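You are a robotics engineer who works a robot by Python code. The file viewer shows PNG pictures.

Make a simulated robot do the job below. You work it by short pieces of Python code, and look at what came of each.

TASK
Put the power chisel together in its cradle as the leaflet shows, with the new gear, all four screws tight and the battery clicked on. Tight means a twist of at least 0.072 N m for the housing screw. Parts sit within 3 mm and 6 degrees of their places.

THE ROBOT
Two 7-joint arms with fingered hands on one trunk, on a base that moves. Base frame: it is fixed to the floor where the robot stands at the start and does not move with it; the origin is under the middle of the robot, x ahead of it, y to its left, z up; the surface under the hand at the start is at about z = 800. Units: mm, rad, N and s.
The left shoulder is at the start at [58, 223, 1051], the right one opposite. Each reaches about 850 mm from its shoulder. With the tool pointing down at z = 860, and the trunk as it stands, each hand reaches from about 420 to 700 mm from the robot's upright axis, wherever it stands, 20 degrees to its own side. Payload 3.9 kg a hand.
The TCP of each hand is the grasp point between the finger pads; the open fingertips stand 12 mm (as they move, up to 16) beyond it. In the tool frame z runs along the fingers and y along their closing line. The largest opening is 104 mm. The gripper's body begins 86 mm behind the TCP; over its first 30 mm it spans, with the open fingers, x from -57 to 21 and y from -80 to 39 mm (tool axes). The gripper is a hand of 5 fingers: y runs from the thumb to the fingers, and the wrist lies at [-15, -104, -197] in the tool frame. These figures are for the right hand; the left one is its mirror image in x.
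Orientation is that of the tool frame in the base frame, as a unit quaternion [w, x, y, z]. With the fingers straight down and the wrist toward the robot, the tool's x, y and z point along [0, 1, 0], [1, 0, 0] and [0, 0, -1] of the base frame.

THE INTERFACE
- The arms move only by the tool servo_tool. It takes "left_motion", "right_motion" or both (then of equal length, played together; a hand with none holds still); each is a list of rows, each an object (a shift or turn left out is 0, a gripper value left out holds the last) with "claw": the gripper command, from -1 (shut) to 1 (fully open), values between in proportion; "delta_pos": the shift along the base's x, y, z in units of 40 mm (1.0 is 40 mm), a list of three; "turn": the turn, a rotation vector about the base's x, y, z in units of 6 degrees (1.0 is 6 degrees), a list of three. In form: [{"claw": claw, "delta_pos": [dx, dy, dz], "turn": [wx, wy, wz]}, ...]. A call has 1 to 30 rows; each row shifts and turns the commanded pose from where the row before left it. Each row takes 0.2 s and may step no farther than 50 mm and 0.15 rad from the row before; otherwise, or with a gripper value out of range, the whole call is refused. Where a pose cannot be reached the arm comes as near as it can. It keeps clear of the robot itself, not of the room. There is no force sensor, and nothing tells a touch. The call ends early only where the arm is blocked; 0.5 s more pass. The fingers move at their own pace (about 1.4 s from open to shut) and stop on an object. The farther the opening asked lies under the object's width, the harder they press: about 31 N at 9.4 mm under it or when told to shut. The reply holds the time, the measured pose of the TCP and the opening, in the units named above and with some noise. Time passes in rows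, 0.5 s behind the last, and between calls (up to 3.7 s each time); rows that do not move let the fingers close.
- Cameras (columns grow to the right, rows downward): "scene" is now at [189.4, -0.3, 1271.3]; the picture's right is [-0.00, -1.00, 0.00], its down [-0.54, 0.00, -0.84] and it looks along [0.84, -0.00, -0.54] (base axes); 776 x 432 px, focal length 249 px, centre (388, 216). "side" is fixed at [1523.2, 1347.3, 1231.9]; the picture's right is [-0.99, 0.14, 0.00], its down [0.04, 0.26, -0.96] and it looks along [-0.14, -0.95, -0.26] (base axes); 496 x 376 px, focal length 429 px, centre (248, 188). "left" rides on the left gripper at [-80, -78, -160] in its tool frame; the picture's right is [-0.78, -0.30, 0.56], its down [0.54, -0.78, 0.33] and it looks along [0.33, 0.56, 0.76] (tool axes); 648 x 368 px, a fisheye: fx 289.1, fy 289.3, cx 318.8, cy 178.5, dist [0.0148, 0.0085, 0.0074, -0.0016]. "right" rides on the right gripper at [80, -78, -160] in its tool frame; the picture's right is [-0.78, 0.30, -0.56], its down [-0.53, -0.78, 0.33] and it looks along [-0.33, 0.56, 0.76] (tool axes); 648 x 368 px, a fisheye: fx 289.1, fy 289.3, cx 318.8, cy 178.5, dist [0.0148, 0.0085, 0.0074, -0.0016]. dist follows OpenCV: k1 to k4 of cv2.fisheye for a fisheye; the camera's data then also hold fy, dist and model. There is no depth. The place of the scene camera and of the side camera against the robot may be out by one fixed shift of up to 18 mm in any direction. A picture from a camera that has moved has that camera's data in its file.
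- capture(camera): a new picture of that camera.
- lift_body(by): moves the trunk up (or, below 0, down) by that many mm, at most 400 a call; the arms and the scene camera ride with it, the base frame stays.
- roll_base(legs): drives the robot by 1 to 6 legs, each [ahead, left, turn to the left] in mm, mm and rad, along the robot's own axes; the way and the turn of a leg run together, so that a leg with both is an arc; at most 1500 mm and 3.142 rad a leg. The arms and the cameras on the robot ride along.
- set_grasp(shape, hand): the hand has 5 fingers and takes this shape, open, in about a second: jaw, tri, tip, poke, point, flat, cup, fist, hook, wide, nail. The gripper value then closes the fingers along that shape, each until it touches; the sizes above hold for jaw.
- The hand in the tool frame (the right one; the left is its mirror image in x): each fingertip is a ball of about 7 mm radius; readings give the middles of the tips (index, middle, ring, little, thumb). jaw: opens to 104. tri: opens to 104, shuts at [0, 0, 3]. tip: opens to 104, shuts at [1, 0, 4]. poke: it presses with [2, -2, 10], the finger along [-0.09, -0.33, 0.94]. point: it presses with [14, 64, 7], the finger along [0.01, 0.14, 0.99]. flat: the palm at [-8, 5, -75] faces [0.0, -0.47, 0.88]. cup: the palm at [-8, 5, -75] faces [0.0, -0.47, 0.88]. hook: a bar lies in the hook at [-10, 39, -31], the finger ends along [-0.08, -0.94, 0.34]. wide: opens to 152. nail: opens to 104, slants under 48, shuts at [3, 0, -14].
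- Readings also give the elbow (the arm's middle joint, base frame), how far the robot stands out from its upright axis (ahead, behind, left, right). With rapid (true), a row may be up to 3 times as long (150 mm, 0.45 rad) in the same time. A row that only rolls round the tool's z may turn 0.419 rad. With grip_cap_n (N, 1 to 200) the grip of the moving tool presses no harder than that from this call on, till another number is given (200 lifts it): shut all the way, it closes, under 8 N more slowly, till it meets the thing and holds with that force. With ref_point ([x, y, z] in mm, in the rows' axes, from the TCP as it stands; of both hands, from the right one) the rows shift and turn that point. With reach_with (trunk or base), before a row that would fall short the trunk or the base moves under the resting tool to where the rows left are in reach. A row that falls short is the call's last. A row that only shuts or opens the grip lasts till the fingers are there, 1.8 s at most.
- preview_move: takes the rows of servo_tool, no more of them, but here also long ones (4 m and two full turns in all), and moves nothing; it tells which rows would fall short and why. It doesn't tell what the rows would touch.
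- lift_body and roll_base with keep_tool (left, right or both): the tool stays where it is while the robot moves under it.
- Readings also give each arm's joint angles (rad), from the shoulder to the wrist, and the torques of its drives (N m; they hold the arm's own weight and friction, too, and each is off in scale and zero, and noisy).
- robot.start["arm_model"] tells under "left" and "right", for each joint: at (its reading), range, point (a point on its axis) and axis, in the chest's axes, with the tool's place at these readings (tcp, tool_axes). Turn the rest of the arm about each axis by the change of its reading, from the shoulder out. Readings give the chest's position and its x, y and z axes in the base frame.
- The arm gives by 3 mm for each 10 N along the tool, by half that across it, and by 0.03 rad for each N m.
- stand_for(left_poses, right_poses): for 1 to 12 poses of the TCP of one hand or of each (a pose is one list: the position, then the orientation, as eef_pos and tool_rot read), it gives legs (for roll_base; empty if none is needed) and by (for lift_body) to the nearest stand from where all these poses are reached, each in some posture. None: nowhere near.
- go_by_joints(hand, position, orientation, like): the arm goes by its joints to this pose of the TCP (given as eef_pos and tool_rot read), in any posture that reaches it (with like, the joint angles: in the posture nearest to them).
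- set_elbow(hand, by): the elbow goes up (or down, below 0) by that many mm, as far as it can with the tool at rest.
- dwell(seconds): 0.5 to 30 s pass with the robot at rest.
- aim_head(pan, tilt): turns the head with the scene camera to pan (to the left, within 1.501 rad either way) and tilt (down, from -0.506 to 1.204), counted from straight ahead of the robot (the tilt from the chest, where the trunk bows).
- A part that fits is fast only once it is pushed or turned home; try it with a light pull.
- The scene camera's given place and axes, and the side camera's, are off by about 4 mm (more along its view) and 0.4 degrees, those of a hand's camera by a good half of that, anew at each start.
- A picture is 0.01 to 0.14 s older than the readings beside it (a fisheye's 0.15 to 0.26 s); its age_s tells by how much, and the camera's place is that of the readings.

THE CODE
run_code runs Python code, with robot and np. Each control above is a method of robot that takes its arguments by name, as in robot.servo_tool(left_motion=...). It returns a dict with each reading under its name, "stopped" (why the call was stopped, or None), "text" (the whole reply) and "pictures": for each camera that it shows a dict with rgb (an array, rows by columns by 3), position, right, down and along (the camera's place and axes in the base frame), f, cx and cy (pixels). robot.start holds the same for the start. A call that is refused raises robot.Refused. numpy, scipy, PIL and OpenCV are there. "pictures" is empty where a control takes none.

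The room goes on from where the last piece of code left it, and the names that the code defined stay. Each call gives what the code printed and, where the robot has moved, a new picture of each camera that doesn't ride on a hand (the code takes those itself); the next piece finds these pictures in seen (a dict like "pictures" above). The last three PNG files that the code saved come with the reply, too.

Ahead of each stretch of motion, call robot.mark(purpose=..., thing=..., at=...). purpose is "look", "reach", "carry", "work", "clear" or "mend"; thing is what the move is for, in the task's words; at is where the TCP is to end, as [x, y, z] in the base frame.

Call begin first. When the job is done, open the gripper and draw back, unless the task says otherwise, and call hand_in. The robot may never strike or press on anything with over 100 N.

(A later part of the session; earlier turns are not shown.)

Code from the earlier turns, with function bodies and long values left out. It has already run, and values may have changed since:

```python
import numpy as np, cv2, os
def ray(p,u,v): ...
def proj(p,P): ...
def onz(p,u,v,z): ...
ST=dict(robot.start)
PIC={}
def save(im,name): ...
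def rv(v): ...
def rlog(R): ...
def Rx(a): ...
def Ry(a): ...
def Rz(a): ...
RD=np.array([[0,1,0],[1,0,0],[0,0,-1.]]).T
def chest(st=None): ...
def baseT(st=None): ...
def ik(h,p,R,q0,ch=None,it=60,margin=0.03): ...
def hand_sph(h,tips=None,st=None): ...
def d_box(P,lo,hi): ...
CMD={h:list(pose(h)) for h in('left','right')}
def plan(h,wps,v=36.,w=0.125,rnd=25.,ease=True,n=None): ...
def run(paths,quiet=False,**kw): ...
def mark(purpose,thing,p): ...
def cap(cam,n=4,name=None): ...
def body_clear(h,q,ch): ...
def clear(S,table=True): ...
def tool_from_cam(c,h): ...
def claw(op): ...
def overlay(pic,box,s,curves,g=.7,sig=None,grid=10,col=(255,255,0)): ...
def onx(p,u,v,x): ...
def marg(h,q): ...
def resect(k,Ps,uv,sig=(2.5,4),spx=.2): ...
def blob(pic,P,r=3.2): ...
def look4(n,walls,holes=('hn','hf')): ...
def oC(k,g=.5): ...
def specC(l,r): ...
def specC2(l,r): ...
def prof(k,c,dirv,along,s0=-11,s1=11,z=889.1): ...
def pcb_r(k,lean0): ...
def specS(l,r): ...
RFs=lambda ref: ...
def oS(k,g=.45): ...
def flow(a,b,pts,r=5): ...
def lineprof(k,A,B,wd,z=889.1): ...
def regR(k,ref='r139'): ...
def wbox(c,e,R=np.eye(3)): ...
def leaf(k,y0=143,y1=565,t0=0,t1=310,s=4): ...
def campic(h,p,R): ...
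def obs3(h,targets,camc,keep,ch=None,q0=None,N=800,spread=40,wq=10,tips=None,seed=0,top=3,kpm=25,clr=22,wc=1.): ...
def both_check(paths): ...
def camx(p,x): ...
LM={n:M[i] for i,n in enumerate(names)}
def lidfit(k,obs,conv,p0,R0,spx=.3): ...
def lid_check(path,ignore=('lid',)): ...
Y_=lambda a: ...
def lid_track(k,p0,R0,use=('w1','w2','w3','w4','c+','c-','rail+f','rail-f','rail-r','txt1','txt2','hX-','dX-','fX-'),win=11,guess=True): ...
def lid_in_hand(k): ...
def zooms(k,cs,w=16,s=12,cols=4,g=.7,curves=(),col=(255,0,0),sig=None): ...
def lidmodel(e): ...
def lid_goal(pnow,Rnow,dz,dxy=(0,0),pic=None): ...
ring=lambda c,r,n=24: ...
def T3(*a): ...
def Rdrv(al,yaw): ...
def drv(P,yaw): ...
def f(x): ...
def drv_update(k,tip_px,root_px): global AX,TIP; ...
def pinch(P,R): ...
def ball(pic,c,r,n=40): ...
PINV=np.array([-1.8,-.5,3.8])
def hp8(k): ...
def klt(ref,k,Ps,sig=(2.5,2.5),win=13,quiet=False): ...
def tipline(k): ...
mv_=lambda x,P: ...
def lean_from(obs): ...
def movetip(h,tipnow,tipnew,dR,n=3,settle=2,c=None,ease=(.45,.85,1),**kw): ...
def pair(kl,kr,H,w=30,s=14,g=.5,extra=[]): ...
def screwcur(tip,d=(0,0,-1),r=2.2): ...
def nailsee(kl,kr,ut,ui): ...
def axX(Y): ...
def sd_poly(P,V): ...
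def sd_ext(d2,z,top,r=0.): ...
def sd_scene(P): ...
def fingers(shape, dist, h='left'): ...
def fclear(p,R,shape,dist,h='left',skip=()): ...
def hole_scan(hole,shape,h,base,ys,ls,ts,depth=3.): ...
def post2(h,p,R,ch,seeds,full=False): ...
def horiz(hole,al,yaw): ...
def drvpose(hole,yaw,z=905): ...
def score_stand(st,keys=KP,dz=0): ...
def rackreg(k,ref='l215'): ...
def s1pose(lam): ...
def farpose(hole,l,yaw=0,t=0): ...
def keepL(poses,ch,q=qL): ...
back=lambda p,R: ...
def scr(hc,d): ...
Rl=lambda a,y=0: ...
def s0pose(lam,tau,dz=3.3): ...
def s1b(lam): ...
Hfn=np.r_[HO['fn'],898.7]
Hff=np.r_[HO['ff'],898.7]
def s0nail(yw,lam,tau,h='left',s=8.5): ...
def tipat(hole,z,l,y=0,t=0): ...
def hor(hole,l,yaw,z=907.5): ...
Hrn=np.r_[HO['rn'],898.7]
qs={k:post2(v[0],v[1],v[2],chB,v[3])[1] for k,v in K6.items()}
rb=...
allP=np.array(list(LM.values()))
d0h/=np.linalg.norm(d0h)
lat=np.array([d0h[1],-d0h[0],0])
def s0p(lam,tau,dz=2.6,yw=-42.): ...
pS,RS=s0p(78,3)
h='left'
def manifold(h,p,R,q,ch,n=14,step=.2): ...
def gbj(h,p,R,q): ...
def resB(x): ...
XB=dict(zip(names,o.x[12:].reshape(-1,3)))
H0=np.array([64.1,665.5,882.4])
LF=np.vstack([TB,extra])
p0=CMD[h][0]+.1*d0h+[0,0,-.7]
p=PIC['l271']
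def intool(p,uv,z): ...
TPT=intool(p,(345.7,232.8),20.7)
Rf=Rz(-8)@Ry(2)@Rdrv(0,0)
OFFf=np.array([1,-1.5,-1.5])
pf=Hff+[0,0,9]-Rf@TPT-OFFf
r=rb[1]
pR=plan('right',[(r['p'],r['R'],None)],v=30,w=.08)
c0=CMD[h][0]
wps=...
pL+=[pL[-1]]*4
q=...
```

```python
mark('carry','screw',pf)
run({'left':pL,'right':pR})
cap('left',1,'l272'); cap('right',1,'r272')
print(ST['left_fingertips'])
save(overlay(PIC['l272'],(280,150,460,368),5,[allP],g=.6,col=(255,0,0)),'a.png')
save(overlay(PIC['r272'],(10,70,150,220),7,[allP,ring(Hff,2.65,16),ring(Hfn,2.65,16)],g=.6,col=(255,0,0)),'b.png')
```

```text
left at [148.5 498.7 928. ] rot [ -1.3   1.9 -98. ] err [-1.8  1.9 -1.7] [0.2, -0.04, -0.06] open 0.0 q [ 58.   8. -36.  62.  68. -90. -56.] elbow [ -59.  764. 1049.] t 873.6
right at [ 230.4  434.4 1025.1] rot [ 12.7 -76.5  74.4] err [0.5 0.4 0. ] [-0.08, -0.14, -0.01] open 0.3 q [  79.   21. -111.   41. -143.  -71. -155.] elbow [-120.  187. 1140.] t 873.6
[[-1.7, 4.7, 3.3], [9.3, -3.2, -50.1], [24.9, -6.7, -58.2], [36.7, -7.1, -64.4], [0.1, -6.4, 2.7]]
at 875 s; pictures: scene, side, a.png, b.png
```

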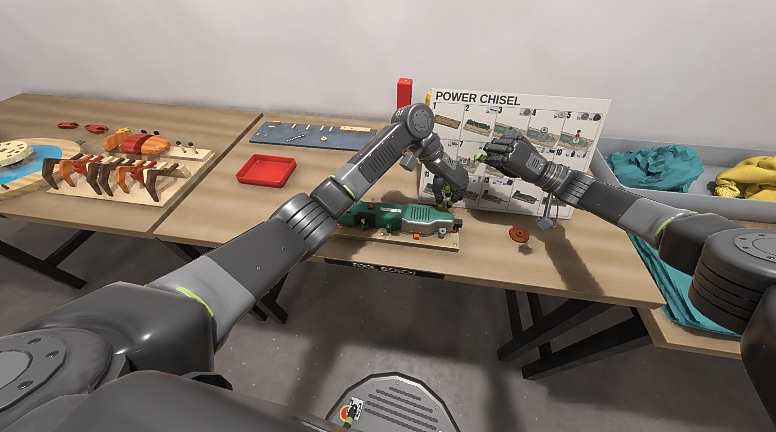

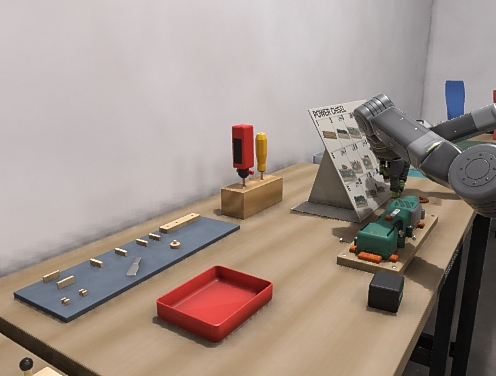

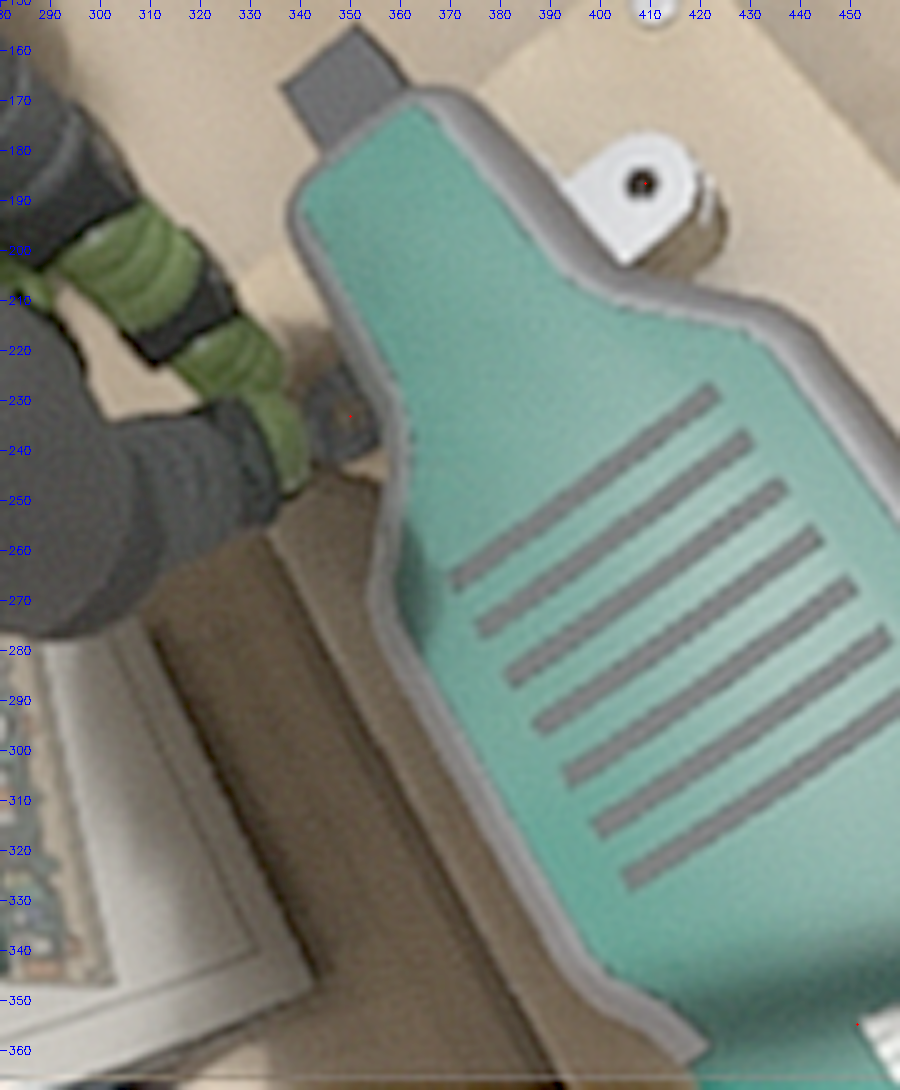

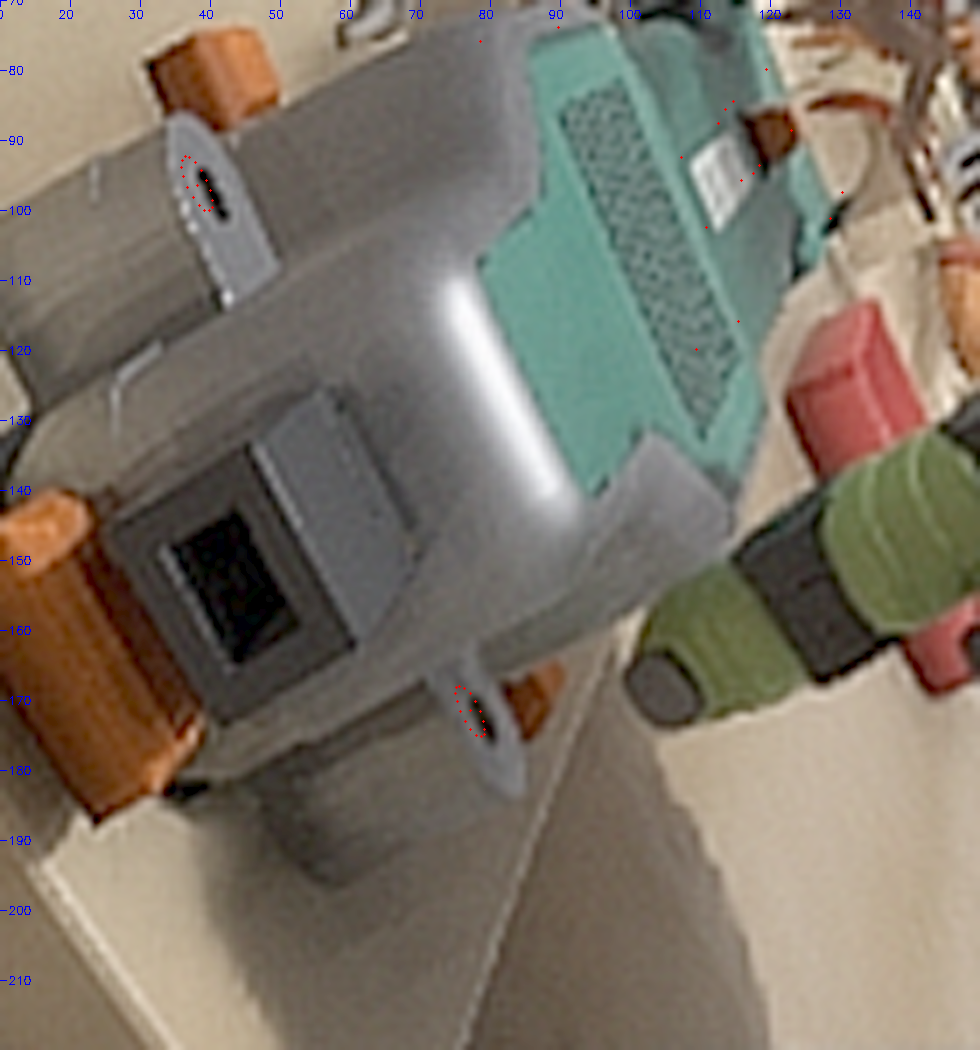

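```python
cap('scene',8,'s24'); cap('right',4,'r273'); cap('left',4,'l273')
save(overlay(PIC['s24'],(320,190,480,270),9,[],g=.8),'a.png')
save(overlay(PIC['r273'],(10,20,130,110),10,[],g=.7),'b.png')
save(PIC['l273']['rgb'],'c.png')
```

```text
at 886 s; pictures: a.png, b.png, c.png
```

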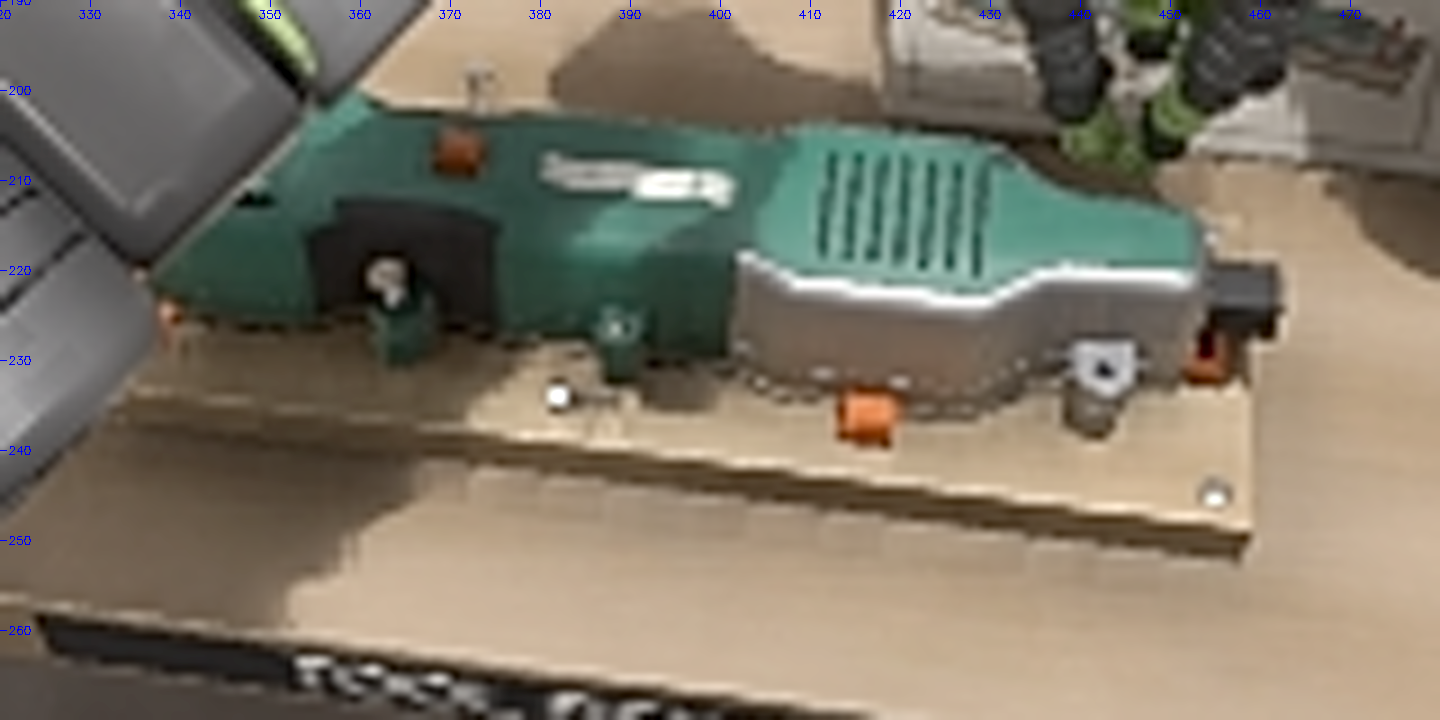

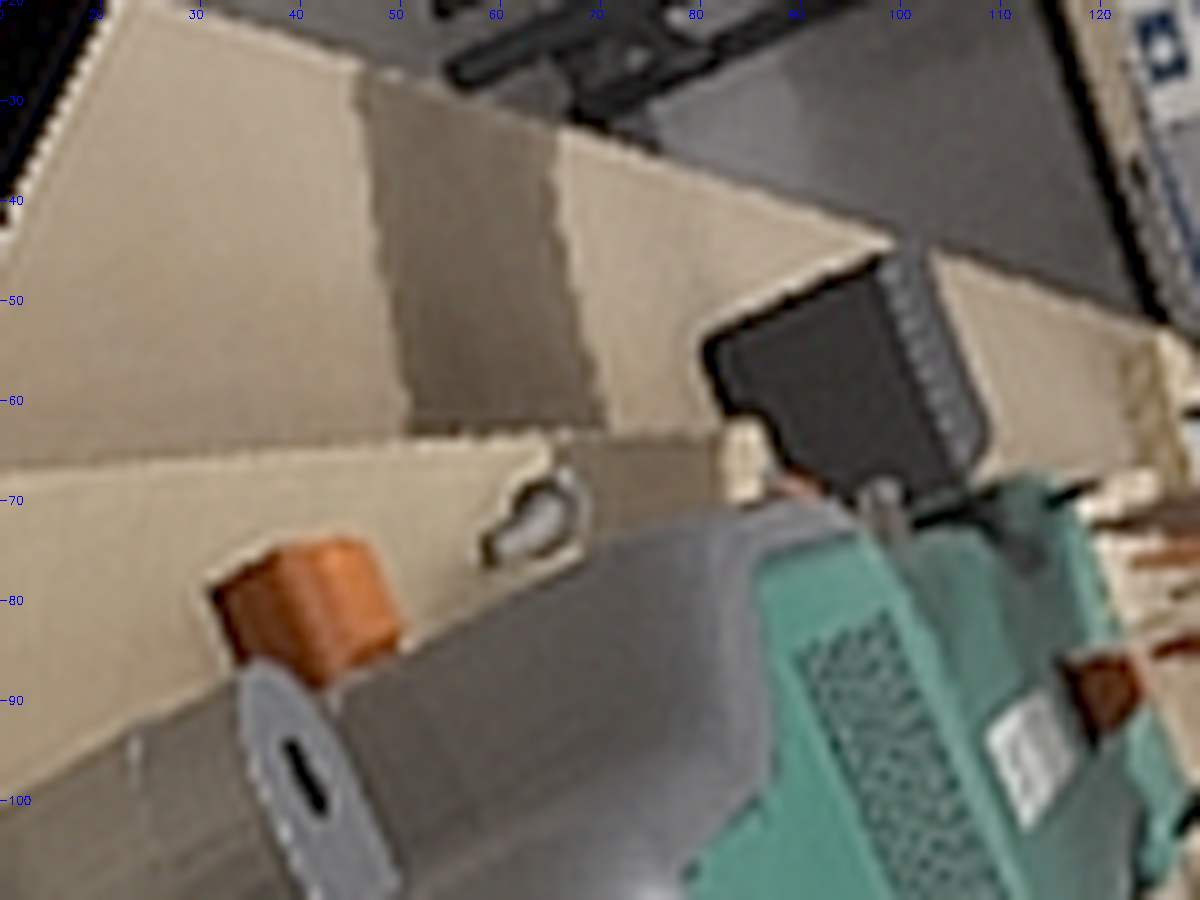

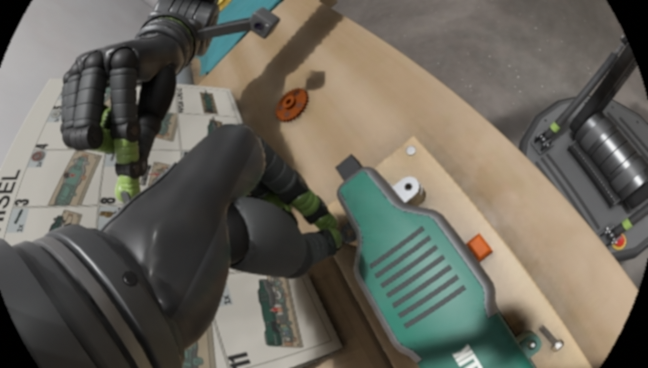

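```python
save(overlay(PIC['l273'],(500,300,600,368),12,[np.array([LM['dX+'],XB['dw']]),np.array([[57,y,878.1] for y in range(600,670,3)])],g=.7,col=(255,0,0)),'a.png')
keys=['fX+','fX-','txt3','txt4','dX+']; Ps=np.array([LM[k] for k in keys])
im,_=zooms('l273',proj(PIC['l273'],Ps),w=12,s=12,cols=5,curves=[Ps]); save(im,'b.png'); print(proj(PIC['l273'],Ps))
```

```text
[[409.1 186.9]
 [350.  233.4]
 [451.5 355.1]
 [467.9 344.4]
 [533.5 345.2]]
at 886 s; pictures: a.png, b.png
```

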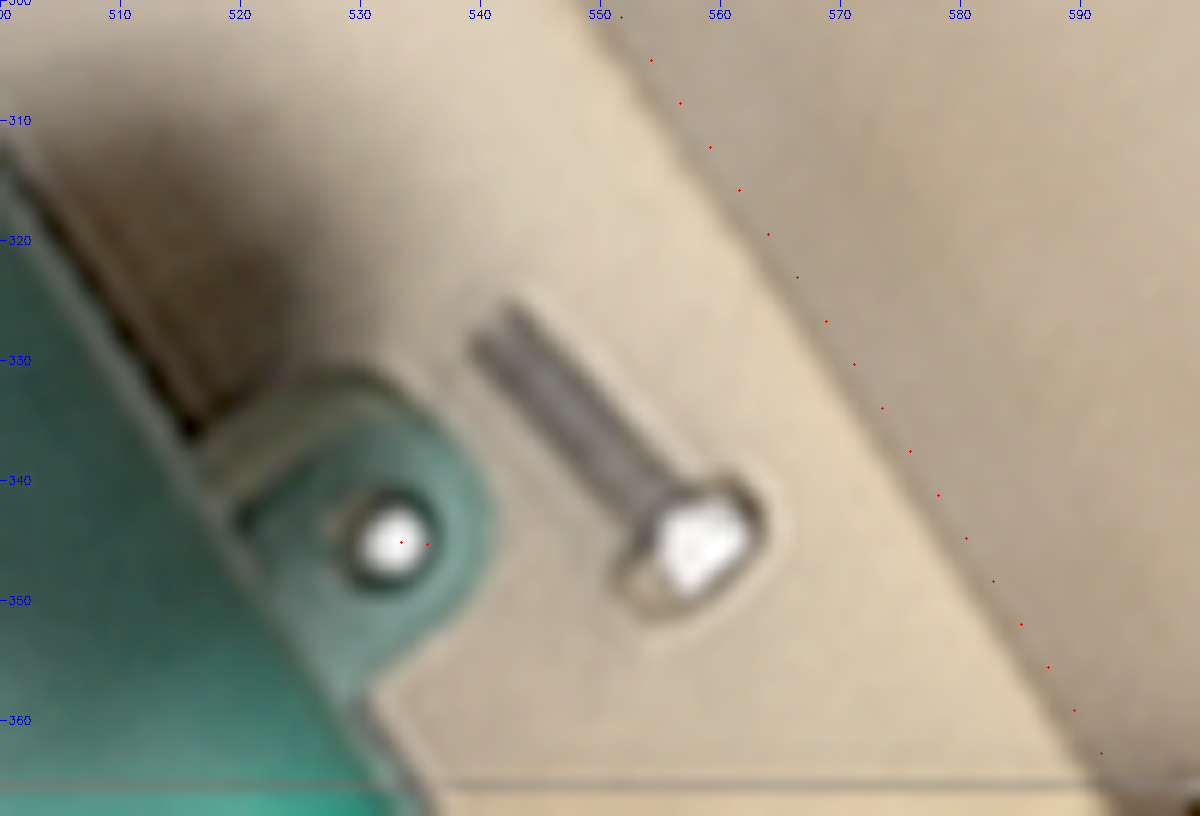

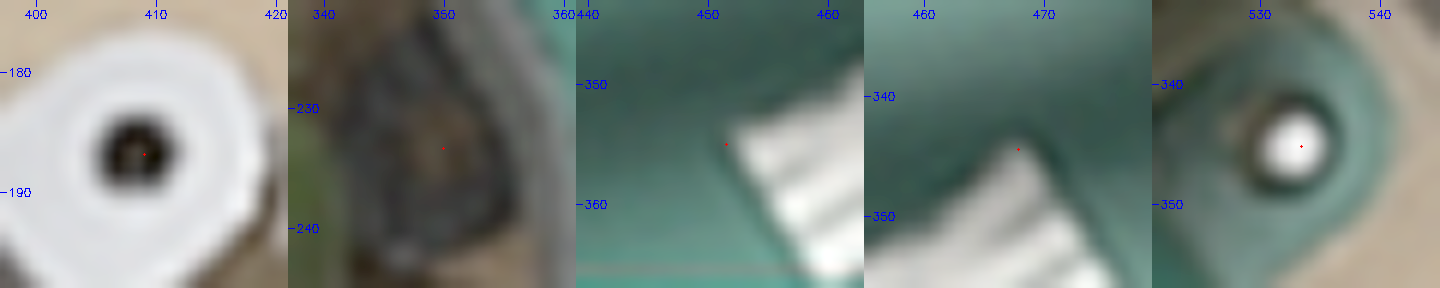

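```python
resect('l273',Ps,[(408.3,186.8),(349.7,233.5),(451.5,354),(468.2,343.4),(532.0,345.2)],spx=.35)
p=PIC['l273']; pt,Rt=tool_from_cam(p,'left'); print(pt-CMD['left'][0])
H0=onz(p,557.2,345.4,882.5); s0t=onz(p,541.2,326.7,880.5); print(H0,s0t,np.linalg.norm(s0t-H0),np.degrees(np.arctan2((s0t-H0)[0],-(s0t-H0)[1])))
print([onz(p,u,v,878.1) for u,v in((546.8,300),(567.5,330),(591,365))])
resect('r273',[Hfn,Hff,LM['txt3'],LM['txt1']],[(40.4,97.6),(78.9,172.6),(112.6,103),(109,93.4)],spx=.5)
print(proj(PIC['r273'],np.array([H0,s0t])))
# vents as further landmarks for the front lugs
VE=np.array([onz(p,u,v,923.9) for u,v in((371,266.5),(422.5,228),(376,275.5),(429.5,237.5),(382,285.5),(436.5,247),(387.5,295),(443.5,257),(393.5,305.5),(450.5,267),(399.5,316),(457.5,277),(405.5,326),(363,171.5),(340.5,191))]); print(VE[:4])
```

```text
resect [ 0.4  0.1  0.9  2.2  3.2 -1.9] [[0.3, 0.2], [0.0, -0.2], [-0.2, 0.2], [-0.7, 0.1], [0.7, -1.0]]
[ 0.9 -0.1 -2.2]
[ 69.9 643.9 882.5] [ 71.7 627.5 880.5] 16.64392002454445 6.4895279821889496
[array([ 58.8, 615.9, 878.1]), array([ 58.6, 641.1, 878.1]), array([ 57.9, 671. , 878.1])]
resect [-1.  -1.1 -0.8  1.7 -0.2  1.8] [[-0.2, 0.1], [0.1, -0.1], [-0.7, 0.6], [4.5, -4.6]]
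[[65.1 72.1]
 [60.1 75.2]]
[[135.7 534.7 923.9]
 [ 97.3 534.2 923.9]
 [135.9 541.2 923.9]
 [ 97.2 541.4 923.9]]
at 886 s; pictures: none, as the robot has not moved
```

```python
_sd0=sd_scene
def sd_scene(P):
    d=_sd0(P); d['cradle']=d_box(P,[58.3,450,850],[174,805,878.1]); d['bat']=d_box(P,[25,850,860],[85,920,906]); return d
def nailpts(dist): # nail corners in the tip shape
    return np.array([[x+dx,sy*(dist/2-3.9)-.5,3.8+8.4] for x,sy in((-1.8,1),(-1.8,-1)) for dx in(-4.7,4.7)])
def edgep(hd,yw,lam,tau): R=Rz(yw)@Ry(tau)@Rx(lam)@RD; return np.array(hd)-R@PINV,R
sdL=[np.array(ST['left_joint angles']),qs['ff8'],qs['s1_0'],np.radians([60,70,-90,110,140,-40,-40]),np.radians([80,70,-100,120,100,-40,-8])]
for psi in(20,30,40):
  for lam in(50,60,70):
    for tau in(18,24):
        p_,R_=edgep([60.7,641,882.5],-180+psi,lam,tau); Sx=hand_sph('left'); Sx=np.c_[p_+Sx[:,:3]@R_.T,Sx[:,3]]
        nc=min(v.min() for v in sd_scene(p_+nailpts(22)@R_.T).values())
        print(psi,lam,tau,{k:v for k,v in fclear(p_,R_,'tip',24).items() if v[0]<6},round(nc,1),{k:v for k,v in clear(Sx[20:]).items() if v[0]<25})
K7={'e30':('left',*edgep([60.7,641,882.5],-150,60,20),sdL),'e40':('left',*edgep([60.7,641,882.5],-140,60,20),sdL),'ff':('left',*farpose('ff',15,-8),sdL)}
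for st in [baseT(),(-390,660,-33),(-330,760,-38),(-400,760,-45),(-330,850,-50),(-420,850,-40)]: print(st,score_stand(st,K7))
```

```text
20 50 18 {'cradle': (0.9, 'thumb0.0')} 0.0 {}
20 50 24 {'cradle': (1.3, 'index0.0')} 0.0 {}
20 60 18 {'cradle': (0.7, 'thumb0.0')} 0.0 {'bat': (-3.0, 5)}
20 60 24 {'cradle': (1.4, 'index0.0')} 0.0 {'bat': (4.0, 5)}
20 70 18 {'lug': (4.6, 'thumb1.6'), 'cradle': (0.6, 'thumb0.0')} 0.0 {'cradle': (16.0, 5), 'bat': (-19.0, 5), 'works': (8.0, 2), 'table': (9.0, 5)}
20 70 24 {'cradle': (1.4, 'index0.0')} 0.0 {'cradle': (17.0, 5), 'bat': (-19.0, 5), 'works': (16.0, 2), 'table': (17.0, 5)}
30 50 18 {'cradle': (0.9, 'index0.0')} 0.0 {}
30 50 24 {'cradle': (0.4, 'index0.0')} 0.0 {}
30 60 18 {'cradle': (0.7, 'thumb0.0')} 0.0 {'bat': (-2.0, 5)}
30 60 24 {'cradle': (0.5, 'index0.0')} 0.0 {'bat': (6.0, 5)}
30 70 18 {'cradle': (0.6, 'thumb0.0')} 0.0 {'cradle': (20.0, 5), 'bat': (-18.0, 5), 'table': (9.0, 5)}
30 70 24 {'cradle': (0.5, 'index0.0')} 0.0 {'cradle': (21.0, 5), 'bat': (-17.0, 5), 'table': (17.0, 5)}
40 50 18 {'cradle': (-0.4, 'index0.0')} 0.0 {}
40 50 24 {'cradle': (-0.8, 'index0.0')} 0.0 {}
40 60 18 {'cradle': (-0.4, 'index0.0')} 0.0 {'bat': (18.0, 5)}
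40 60 24 {'cradle': (-0.7, 'index0.0')} 0.0 {}
40 70 18 {'cradle': (-0.3, 'index0.0')} 0.0 {'bat': (3.0, 5), 'table': (9.0, 5)}
40 70 24 {'cradle': (-0.7, 'index0.0')} 0.0 {'bat': (5.0, 5), 'table': (17.0, 5)}
[-385.8  550.6   -8.1] {'e30': 22, 'e40': 33, 'ff': 14}
(-390, 660, -33) {'e30': 22, 'e40': 17, 'ff': 39}
(-330, 760, -38) {'e30': 14, 'e40': 11, 'ff': 44}
(-400, 760, -45) {'e30': 21, 'e40': 17, 'ff': 33}
(-330, 850, -50) {'e30': 15, 'e40': 13, 'ff': 39}
(-420, 850, -40) {'e30': 36, 'e40': 32, 'ff': -99}
at 886 s; pictures: none, as the robot has not moved
```

```python
def sd_scene(P):
    d=_sd0(P); d['cradle']=d_box(P,[58.3,450,850],[174,805,878.1]); d['bat']=d_box(P,[25,850,860],[85,920,906])
    d['rnscrew']=np.linalg.norm(P-[85,695.5,907.5],axis=1)-5.2; d['rfscrew']=np.linalg.norm(P-[147,692.8,904.5],axis=1)-5.2; return d
def thumbat(P,yw,lam,tau,dist=26):
    R=Rz(yw)@Ry(tau)@Rx(lam)@RD; S,N=fingers('tip',dist,'left'); return np.array(P)-R@S[N.index('thumb0.0'),:3],R
for yw in(-130,-140,-150):
  for lam in(45,55):
    p_,R_=thumbat([80.8,644.3,885.8],yw,lam,0); Sx=hand_sph('left'); Sx=np.c_[p_+Sx[:,:3]@R_.T,Sx[:,3]]
    sc_,q_=post2('left',p_,R_,chest(),sdL)
    print(yw,lam,{k:v for k,v in fclear(p_,R_,'tip',26).items() if v[0]<8},{k:v for k,v in clear(Sx[20:]).items() if v[0]<25},round(sc_),np.degrees(q_).round())
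print(np.degrees(ST['left_joint angles']).round())
pP,RP=thumbat([80.8,644.3,885.8],-140,52,0)
c0=CMD['left'][0]
wps=[(c0+[0,5,40],None,claw(12),20),(np.array([95,600,975.]),Rz(-120)@Rx(25)@RD,claw(12)),(pP+[-4,0,32],RP,claw(12),22)]
path=plan('left',wps,w=.11); path+=[path[-1]]*4
both_check({'left':path})
for p_,R_,c_ in path[:-4]: print(p_.round(),fclear(p_,R_,'tip',26))
```

```text
-130 45 {'lid': (0.8, 'thumb0.0'), 'lug': (1.9, 'thumb0.0'), 'cradle': (0.3, 'thumb0.0')} {} 40 [  61.   60.  -83.  104.  122.  -36. -125.]
-130 55 {'lid': (0.8, 'thumb0.0'), 'lug': (1.9, 'thumb0.0'), 'cradle': (0.3, 'thumb0.0')} {} 39 [  33.   58.  -52.  105.  114.  -40. -132.]
-140 45 {'lid': (0.8, 'thumb0.0'), 'lug': (1.9, 'thumb0.0'), 'cradle': (0.3, 'thumb0.0')} {} 47 [  34.   48.  -41.   97.  105.  -66. -125.]
-140 55 {'lid': (0.8, 'thumb0.0'), 'lug': (1.9, 'thumb0.0'), 'cradle': (0.3, 'thumb0.0'), 'rnscrew': (5.2, 'thumb1.8')} {'bat': (4.0, 5), 'works': (24.0, 2)} 38 [  18.   36.  -16.   98.   97.  -76. -134.]
-150 45 {'lid': (-0.2, 'thumb1.4'), 'lug': (1.9, 'thumb0.0'), 'cradle': (0.3, 'thumb0.0'), 'rnscrew': (6.3, 'thumb1.8')} {'works': (24.0, 1)} 38 [  37.   44.  -40.   91.  107.  -77. -134.]
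-150 55 {'lid': (0.8, 'thumb0.0'), 'lug': (1.9, 'thumb0.0'), 'cradle': (0.3, 'thumb0.0'), 'rnscrew': (-0.1, 'thumb2.0')} {'cradle': (20.0, 5), 'bat': (-5.0, 5), 'works': (16.0, 2)} 30 [  24.   36.  -20.   90.  102.  -84. -142.]
[ 58.   8. -36.  62.  68. -90. -56.]
gap [26, 22, 30, 49, 71, 96, 121, 147, 170, 188, 206, 224, 243, 256, 260, 260, 260, 260, 260]
left 19 rows; ik err 0.0 q [  20.   34.  -13.  102.   94.  -81. -125.] {'cradle': (18.0, 0, 14), 'bat': (39.0, 25, 14), 'works': (-4.0, 0, 0), 'btn': (31.0, 17, 13), 'table': (50.0, 0, 14)}
[150. 498. 936.] {'lid': (7.8, 'thumb0.0')}
[150. 500. 953.] {}
[148. 506. 967.] {}
[140. 521. 971.] {}
[130. 538. 972.] {}
[120. 555. 973.] {}
[111. 572. 973.] {}
[101. 589. 974.] {}
[ 94. 601. 971.] {}
[ 88. 609. 962.] {}
[ 83. 616. 952.] {}
[ 78. 622. 943.] {'lid': (8.1, 'thumb0.0')}
[ 72. 629. 933.] {'lid': (2.1, 'thumb0.0')}
[ 68. 635. 925.] {'lid': (3.3, 'thumb0.0')}
[ 66. 637. 921.] {'lid': (4.8, 'thumb0.0')}
at 886 s; pictures: none, as the robot has not moved
```

```python
pP,RP=thumbat([80.8,644.3,885.8],-138,48,0)
wps=[(c0+[0,12,38],None,claw(12),20),(np.array([70,612,975.]),Rz(-125)@Rx(32)@RD,claw(12)),(pP+[-8,0,45],RP,claw(12),24),(pP+[-4,0,24],RP,claw(12),14)]
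path=plan('left',wps,w=.11); path+=[path[-1]]*3
both_check({'left':path}); print(min(min([v[0] for v in fclear(p_,R_,'tip',26).values()]+[12]) for p_,R_,c_ in path))
mark('mend','screw',pP)
run({'left':path},grip_cap_n=40)
cap('left',4,'l274'); cap('right',3,'r274')
d0=(s0t-H0)/np.linalg.norm(s0t-H0)
save(overlay(PIC['l274'],(230,0,480,368),4,[allP,np.array([XB['dw'],XB['c1'],XB['c2']])]+scr(H0,d0),g=.65,col=(255,0,0),grid=20),'a.png')
```

```text
gap [27, 26, 35, 54, 74, 97, 121, 146, 172, 196, 215, 231, 248, 257, 259, 259, 259, 259, 259]
left 19 rows; ik err 0.0 q [  21.   34.  -15.  102.   91.  -82. -120.] {'cradle': (10.0, 0, 15), 'bat': (46.0, 25, 15), 'works': (-4.0, 0, 0), 'btn': (31.0, 18, 15), 'table': (42.0, 0, 15)}
4.8
left at [ 64.3 635.7 912.8] rot [  21.9  -56.7 -127.8] err [-2.3 -0.7 -0.5] [0.13, 0.1, 0.28] open 13.4 q [  21.   36.  -17.  103.   92.  -79. -120.] elbow [-205.  943.  971.] t 890.5
at 895 s; pictures: scene, side, a.png
```

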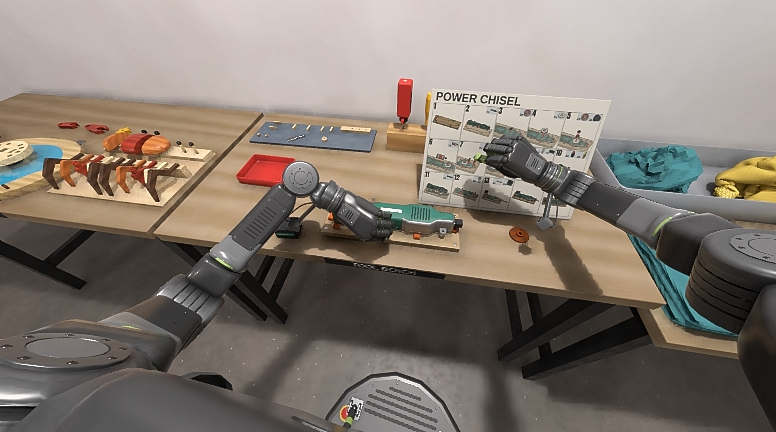

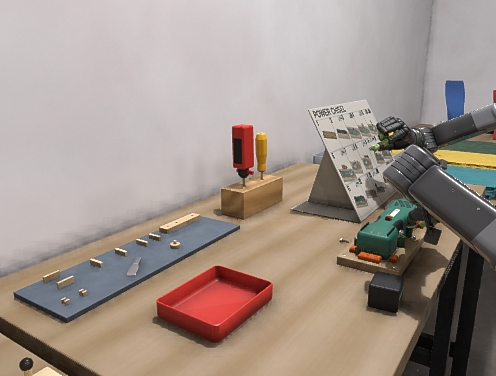

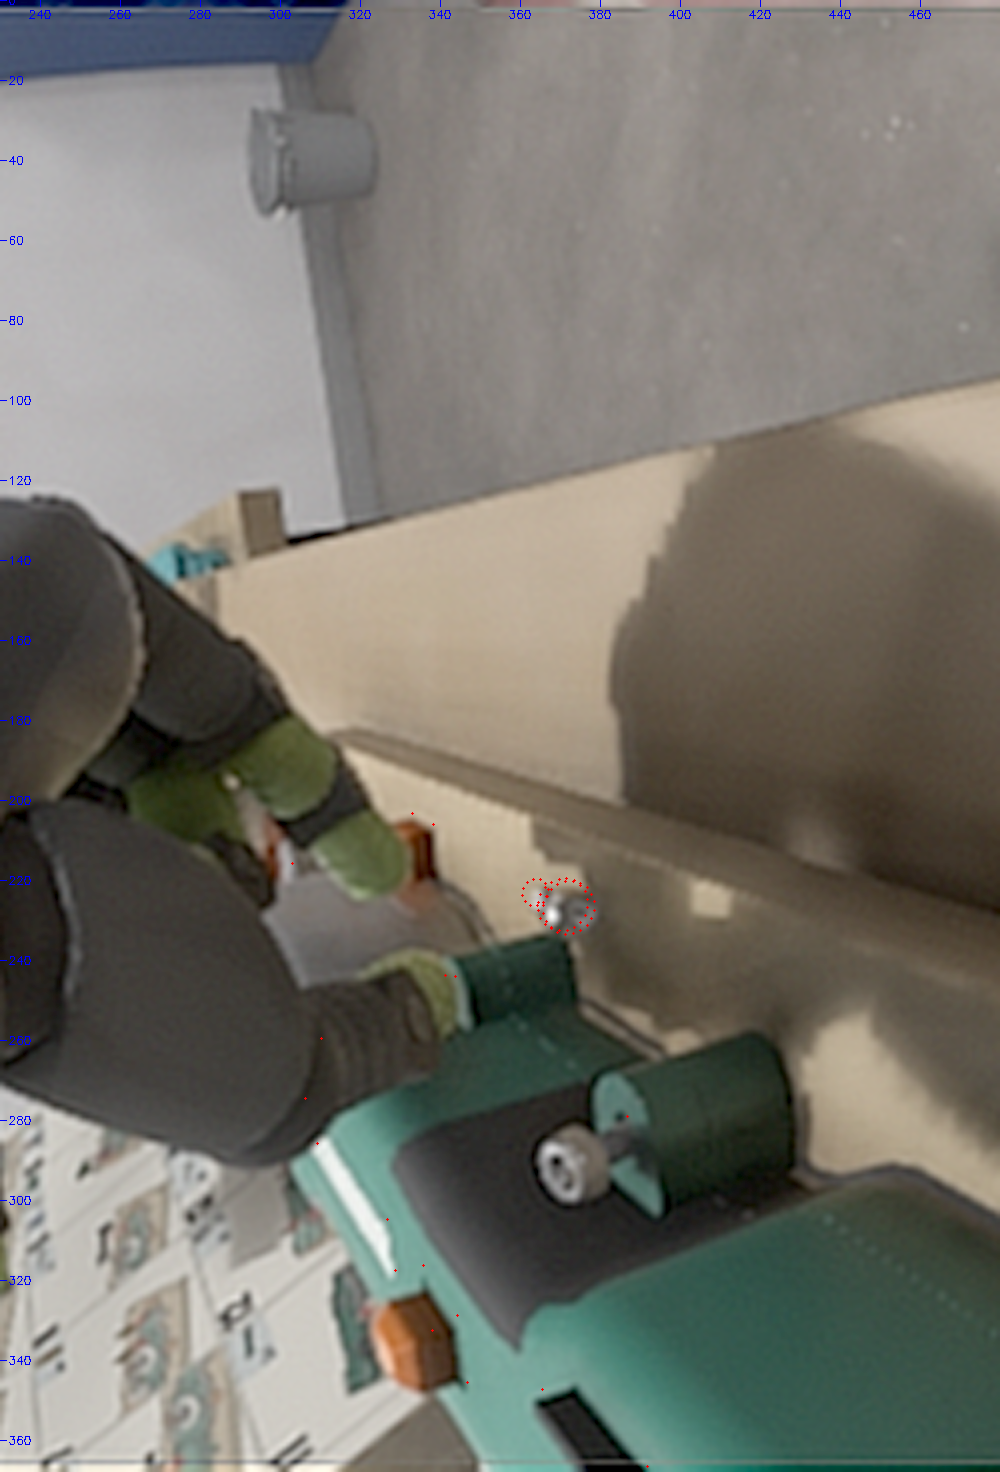

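```python
a=overlay(PIC['l274'],(355,255,415,315),14,[],g=.55,sig=.7)
b=overlay(PIC['l274'],(340,190,400,250),14,[],g=.55,sig=.7)
save(np.hstack([a,b]),'a.png'); print(PIC['l274']['position'])
```

```text
[ 10.1 814.3 960.5]
at 895 s; pictures: a.png
```

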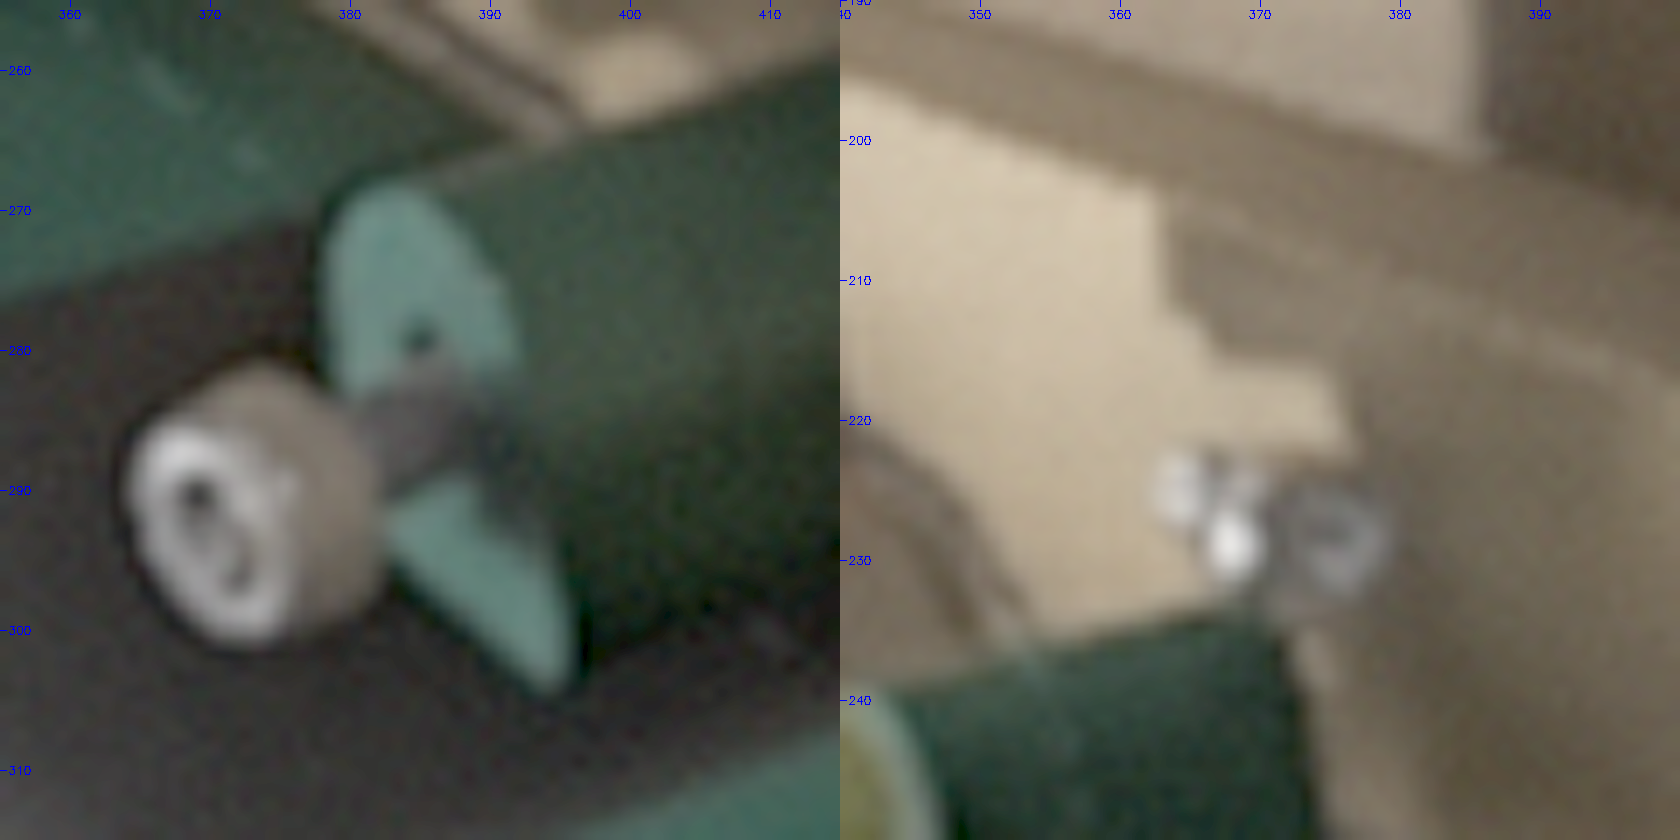

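```python
Ps=np.array([LM['txt1'],LM['txt2'],LM['txt4'],LM['rail+f'],XB['c2'],XB['dw'],XB['rn'],H0])
im,_=zooms('l274',proj(PIC['l274'],Ps),w=14,s=12,cols=4,curves=[Ps],g=.6); save(im,'a.png'); print(proj(PIC['l274'],Ps))
```

```text
[[326.8 305. ]
 [329.  317.7]
 [306.4 274.6]
 [365.6 347.4]
 [338.5 206.2]
 [341.4 243.8]
 [374.4 289.6]
 [371.5 226.6]]
at 895 s; pictures: a.png
```

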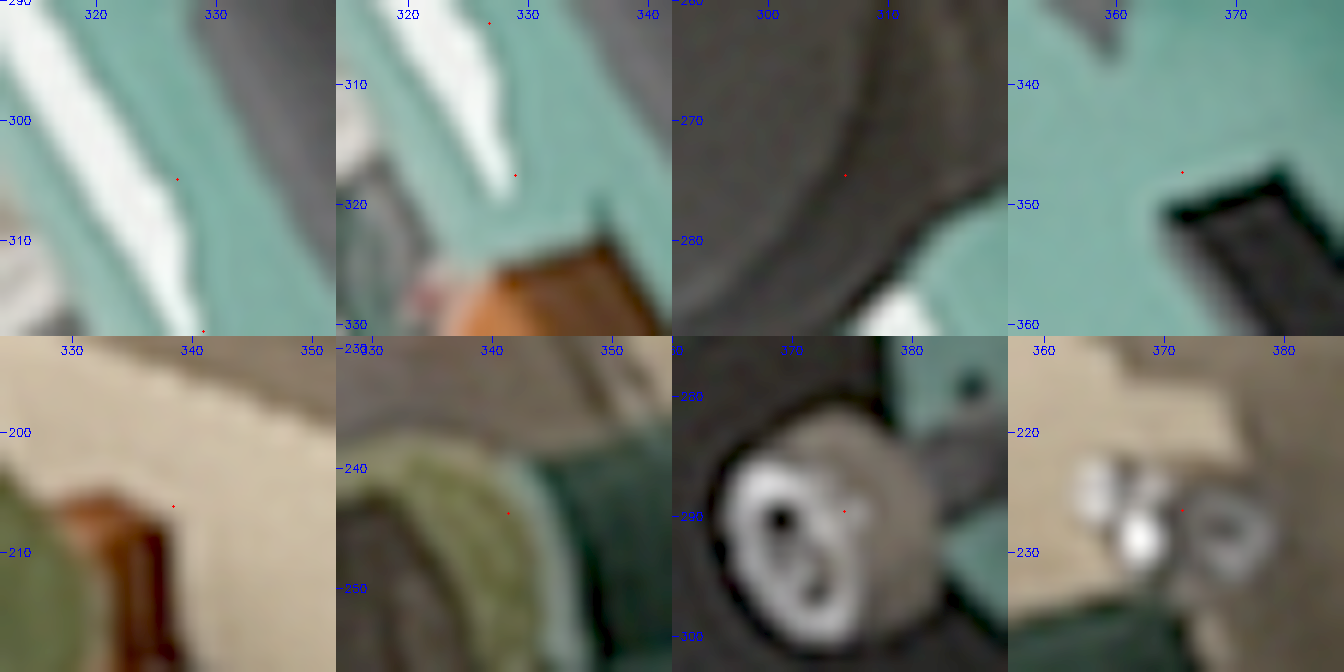

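```python
Pr=np.array([LM['txt1'],LM['txt2'],LM['rail+f'],XB['c2'],XB['rn'],H0,Hrn])
resect('l274',Pr,[(326.3,306.6),(328.3,319.8),(364,350.9),(338,207.3),(373.2,291.2),(372,228.3),(386.2,282)],spx=.5)
p=PIC['l274']; pt,Rt=tool_from_cam(p,'left'); print(pt-CMD['left'][0],np.degrees(rlog(Rt@CMD['left'][1].T)))
ft=np.array(ST['left_fingertips'])[[0,4]]+[-1.5,.5,.3]; print(ft,pt+ft@Rt.T)
E4=np.array([LM['txt1'],LM['txt2'],LM['rail+f'],XB['rn'],onx(p,357.5,337,92),onx(p,329,291,94),onx(p,394,304,92),onx(p,430,290,84),onx(p,420,258,76),onx(p,345,344,109.5),onx(p,323,331,121),onz(p,312,184,878),onx(p,370,234.5,77)])
save(overlay(p,(290,170,450,368),5,[E4]+tipline('l274'),g=.6,col=(255,0,0)),'a.png')
```

```text
resect [-0.7 -0.7 -1.2 -2.3  0.1 -0.1] [[-0.2, 0.3], [-0.1, -0.2], [0.1, -0.2], [0.2, 0.0], [0.3, 1.0], [-0.9, -0.1], [0.0, -0.3]]
[ 0.2 -1.9  0. ] [-0.2  0.1  0.4]
[[ -2.7  13.4   4.1]
 [ -0.9 -13.6   2.2]] [[ 57.7 624.5 908.6]
 [ 77.6 642.8 911.1]]
at 895 s; pictures: a.png
```

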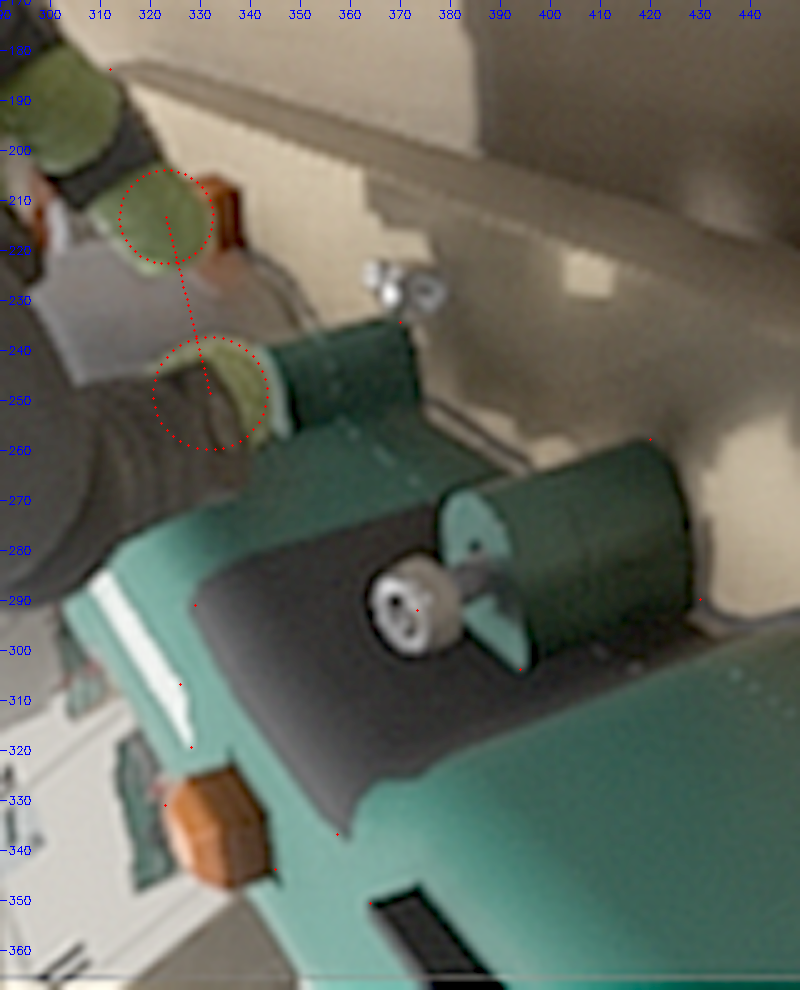

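```python
THB=np.array([-1.3,-13.6,3.0]); IDX=np.array([-2.4,13.3,4.2])
RP2=Rz(-138)@Ry(-3)@Rx(48)@RD
def aim(k,vec,target,R):
    pt,Rt=tool_from_cam(PIC[k],'left'); Rn=R@CMD['left'][1].T@Rt
    return CMD['left'][0]+(np.array(target)-(pt+Rn@vec))
tg=aim('l274',THB,[80.4,645.0,890.0],RP2); p0=CMD[h][0].copy(); print(tg-p0)
run({h:[(p0+(tg-p0)*[a,a,b],rv(a*rlog(RP2@RP.T))@RP,claw(12)) for a,b in((.4,.15),(.8,.4),(1,.68),(1,.9),(1,1),(1,1),(1,1))]})
cap('left',3,'l275'); cap('right',3,'r275'); klt('l274','l275',E4,win=15)
p=PIC['l275']; pt,Rt=tool_from_cam(p,'left'); print(pt-CMD[h][0],pt+Rt@THB,pt+Rt@IDX,ST['left_fingertips'])
save(np.hstack([overlay(p,(300,196,372,268),11,scr(H0,d0)+tipline('l275'),g=.6,col=(255,0,0)),overlay(PIC['r275'],(40,45,112,117),11,[],g=.6)]),'a.png')
```

```text
[  2.8   2.5 -19.6]
left at [ 69.1 639.  893.8] rot [  18.6  -57.9 -126.9] err [-0.3  0.2  0.1] [0.12, -0.11, -0.1] open 13.6 q [  20.   35.  -17.   98.   94.  -80. -124.] elbow [-209.  937.  965.] t 898.1
klt l275 2 of 13 med 0.05 [-1.   0.1 -0.1 -0.2  0.5 -0.1] sd [0.7 1.2 0.5]
[-0.7 -0.1  0.8] [ 79.6 646.7 890.8] [ 59.7 628.6 890.6] [[-0.2, 12.7, 5.0], [9.1, -4.6, -47.0], [25.0, -7.5, -54.5], [36.2, -7.7, -61.6], [0.6, -14.1, 1.9]]
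at 902 s; pictures: scene, side, a.png
```

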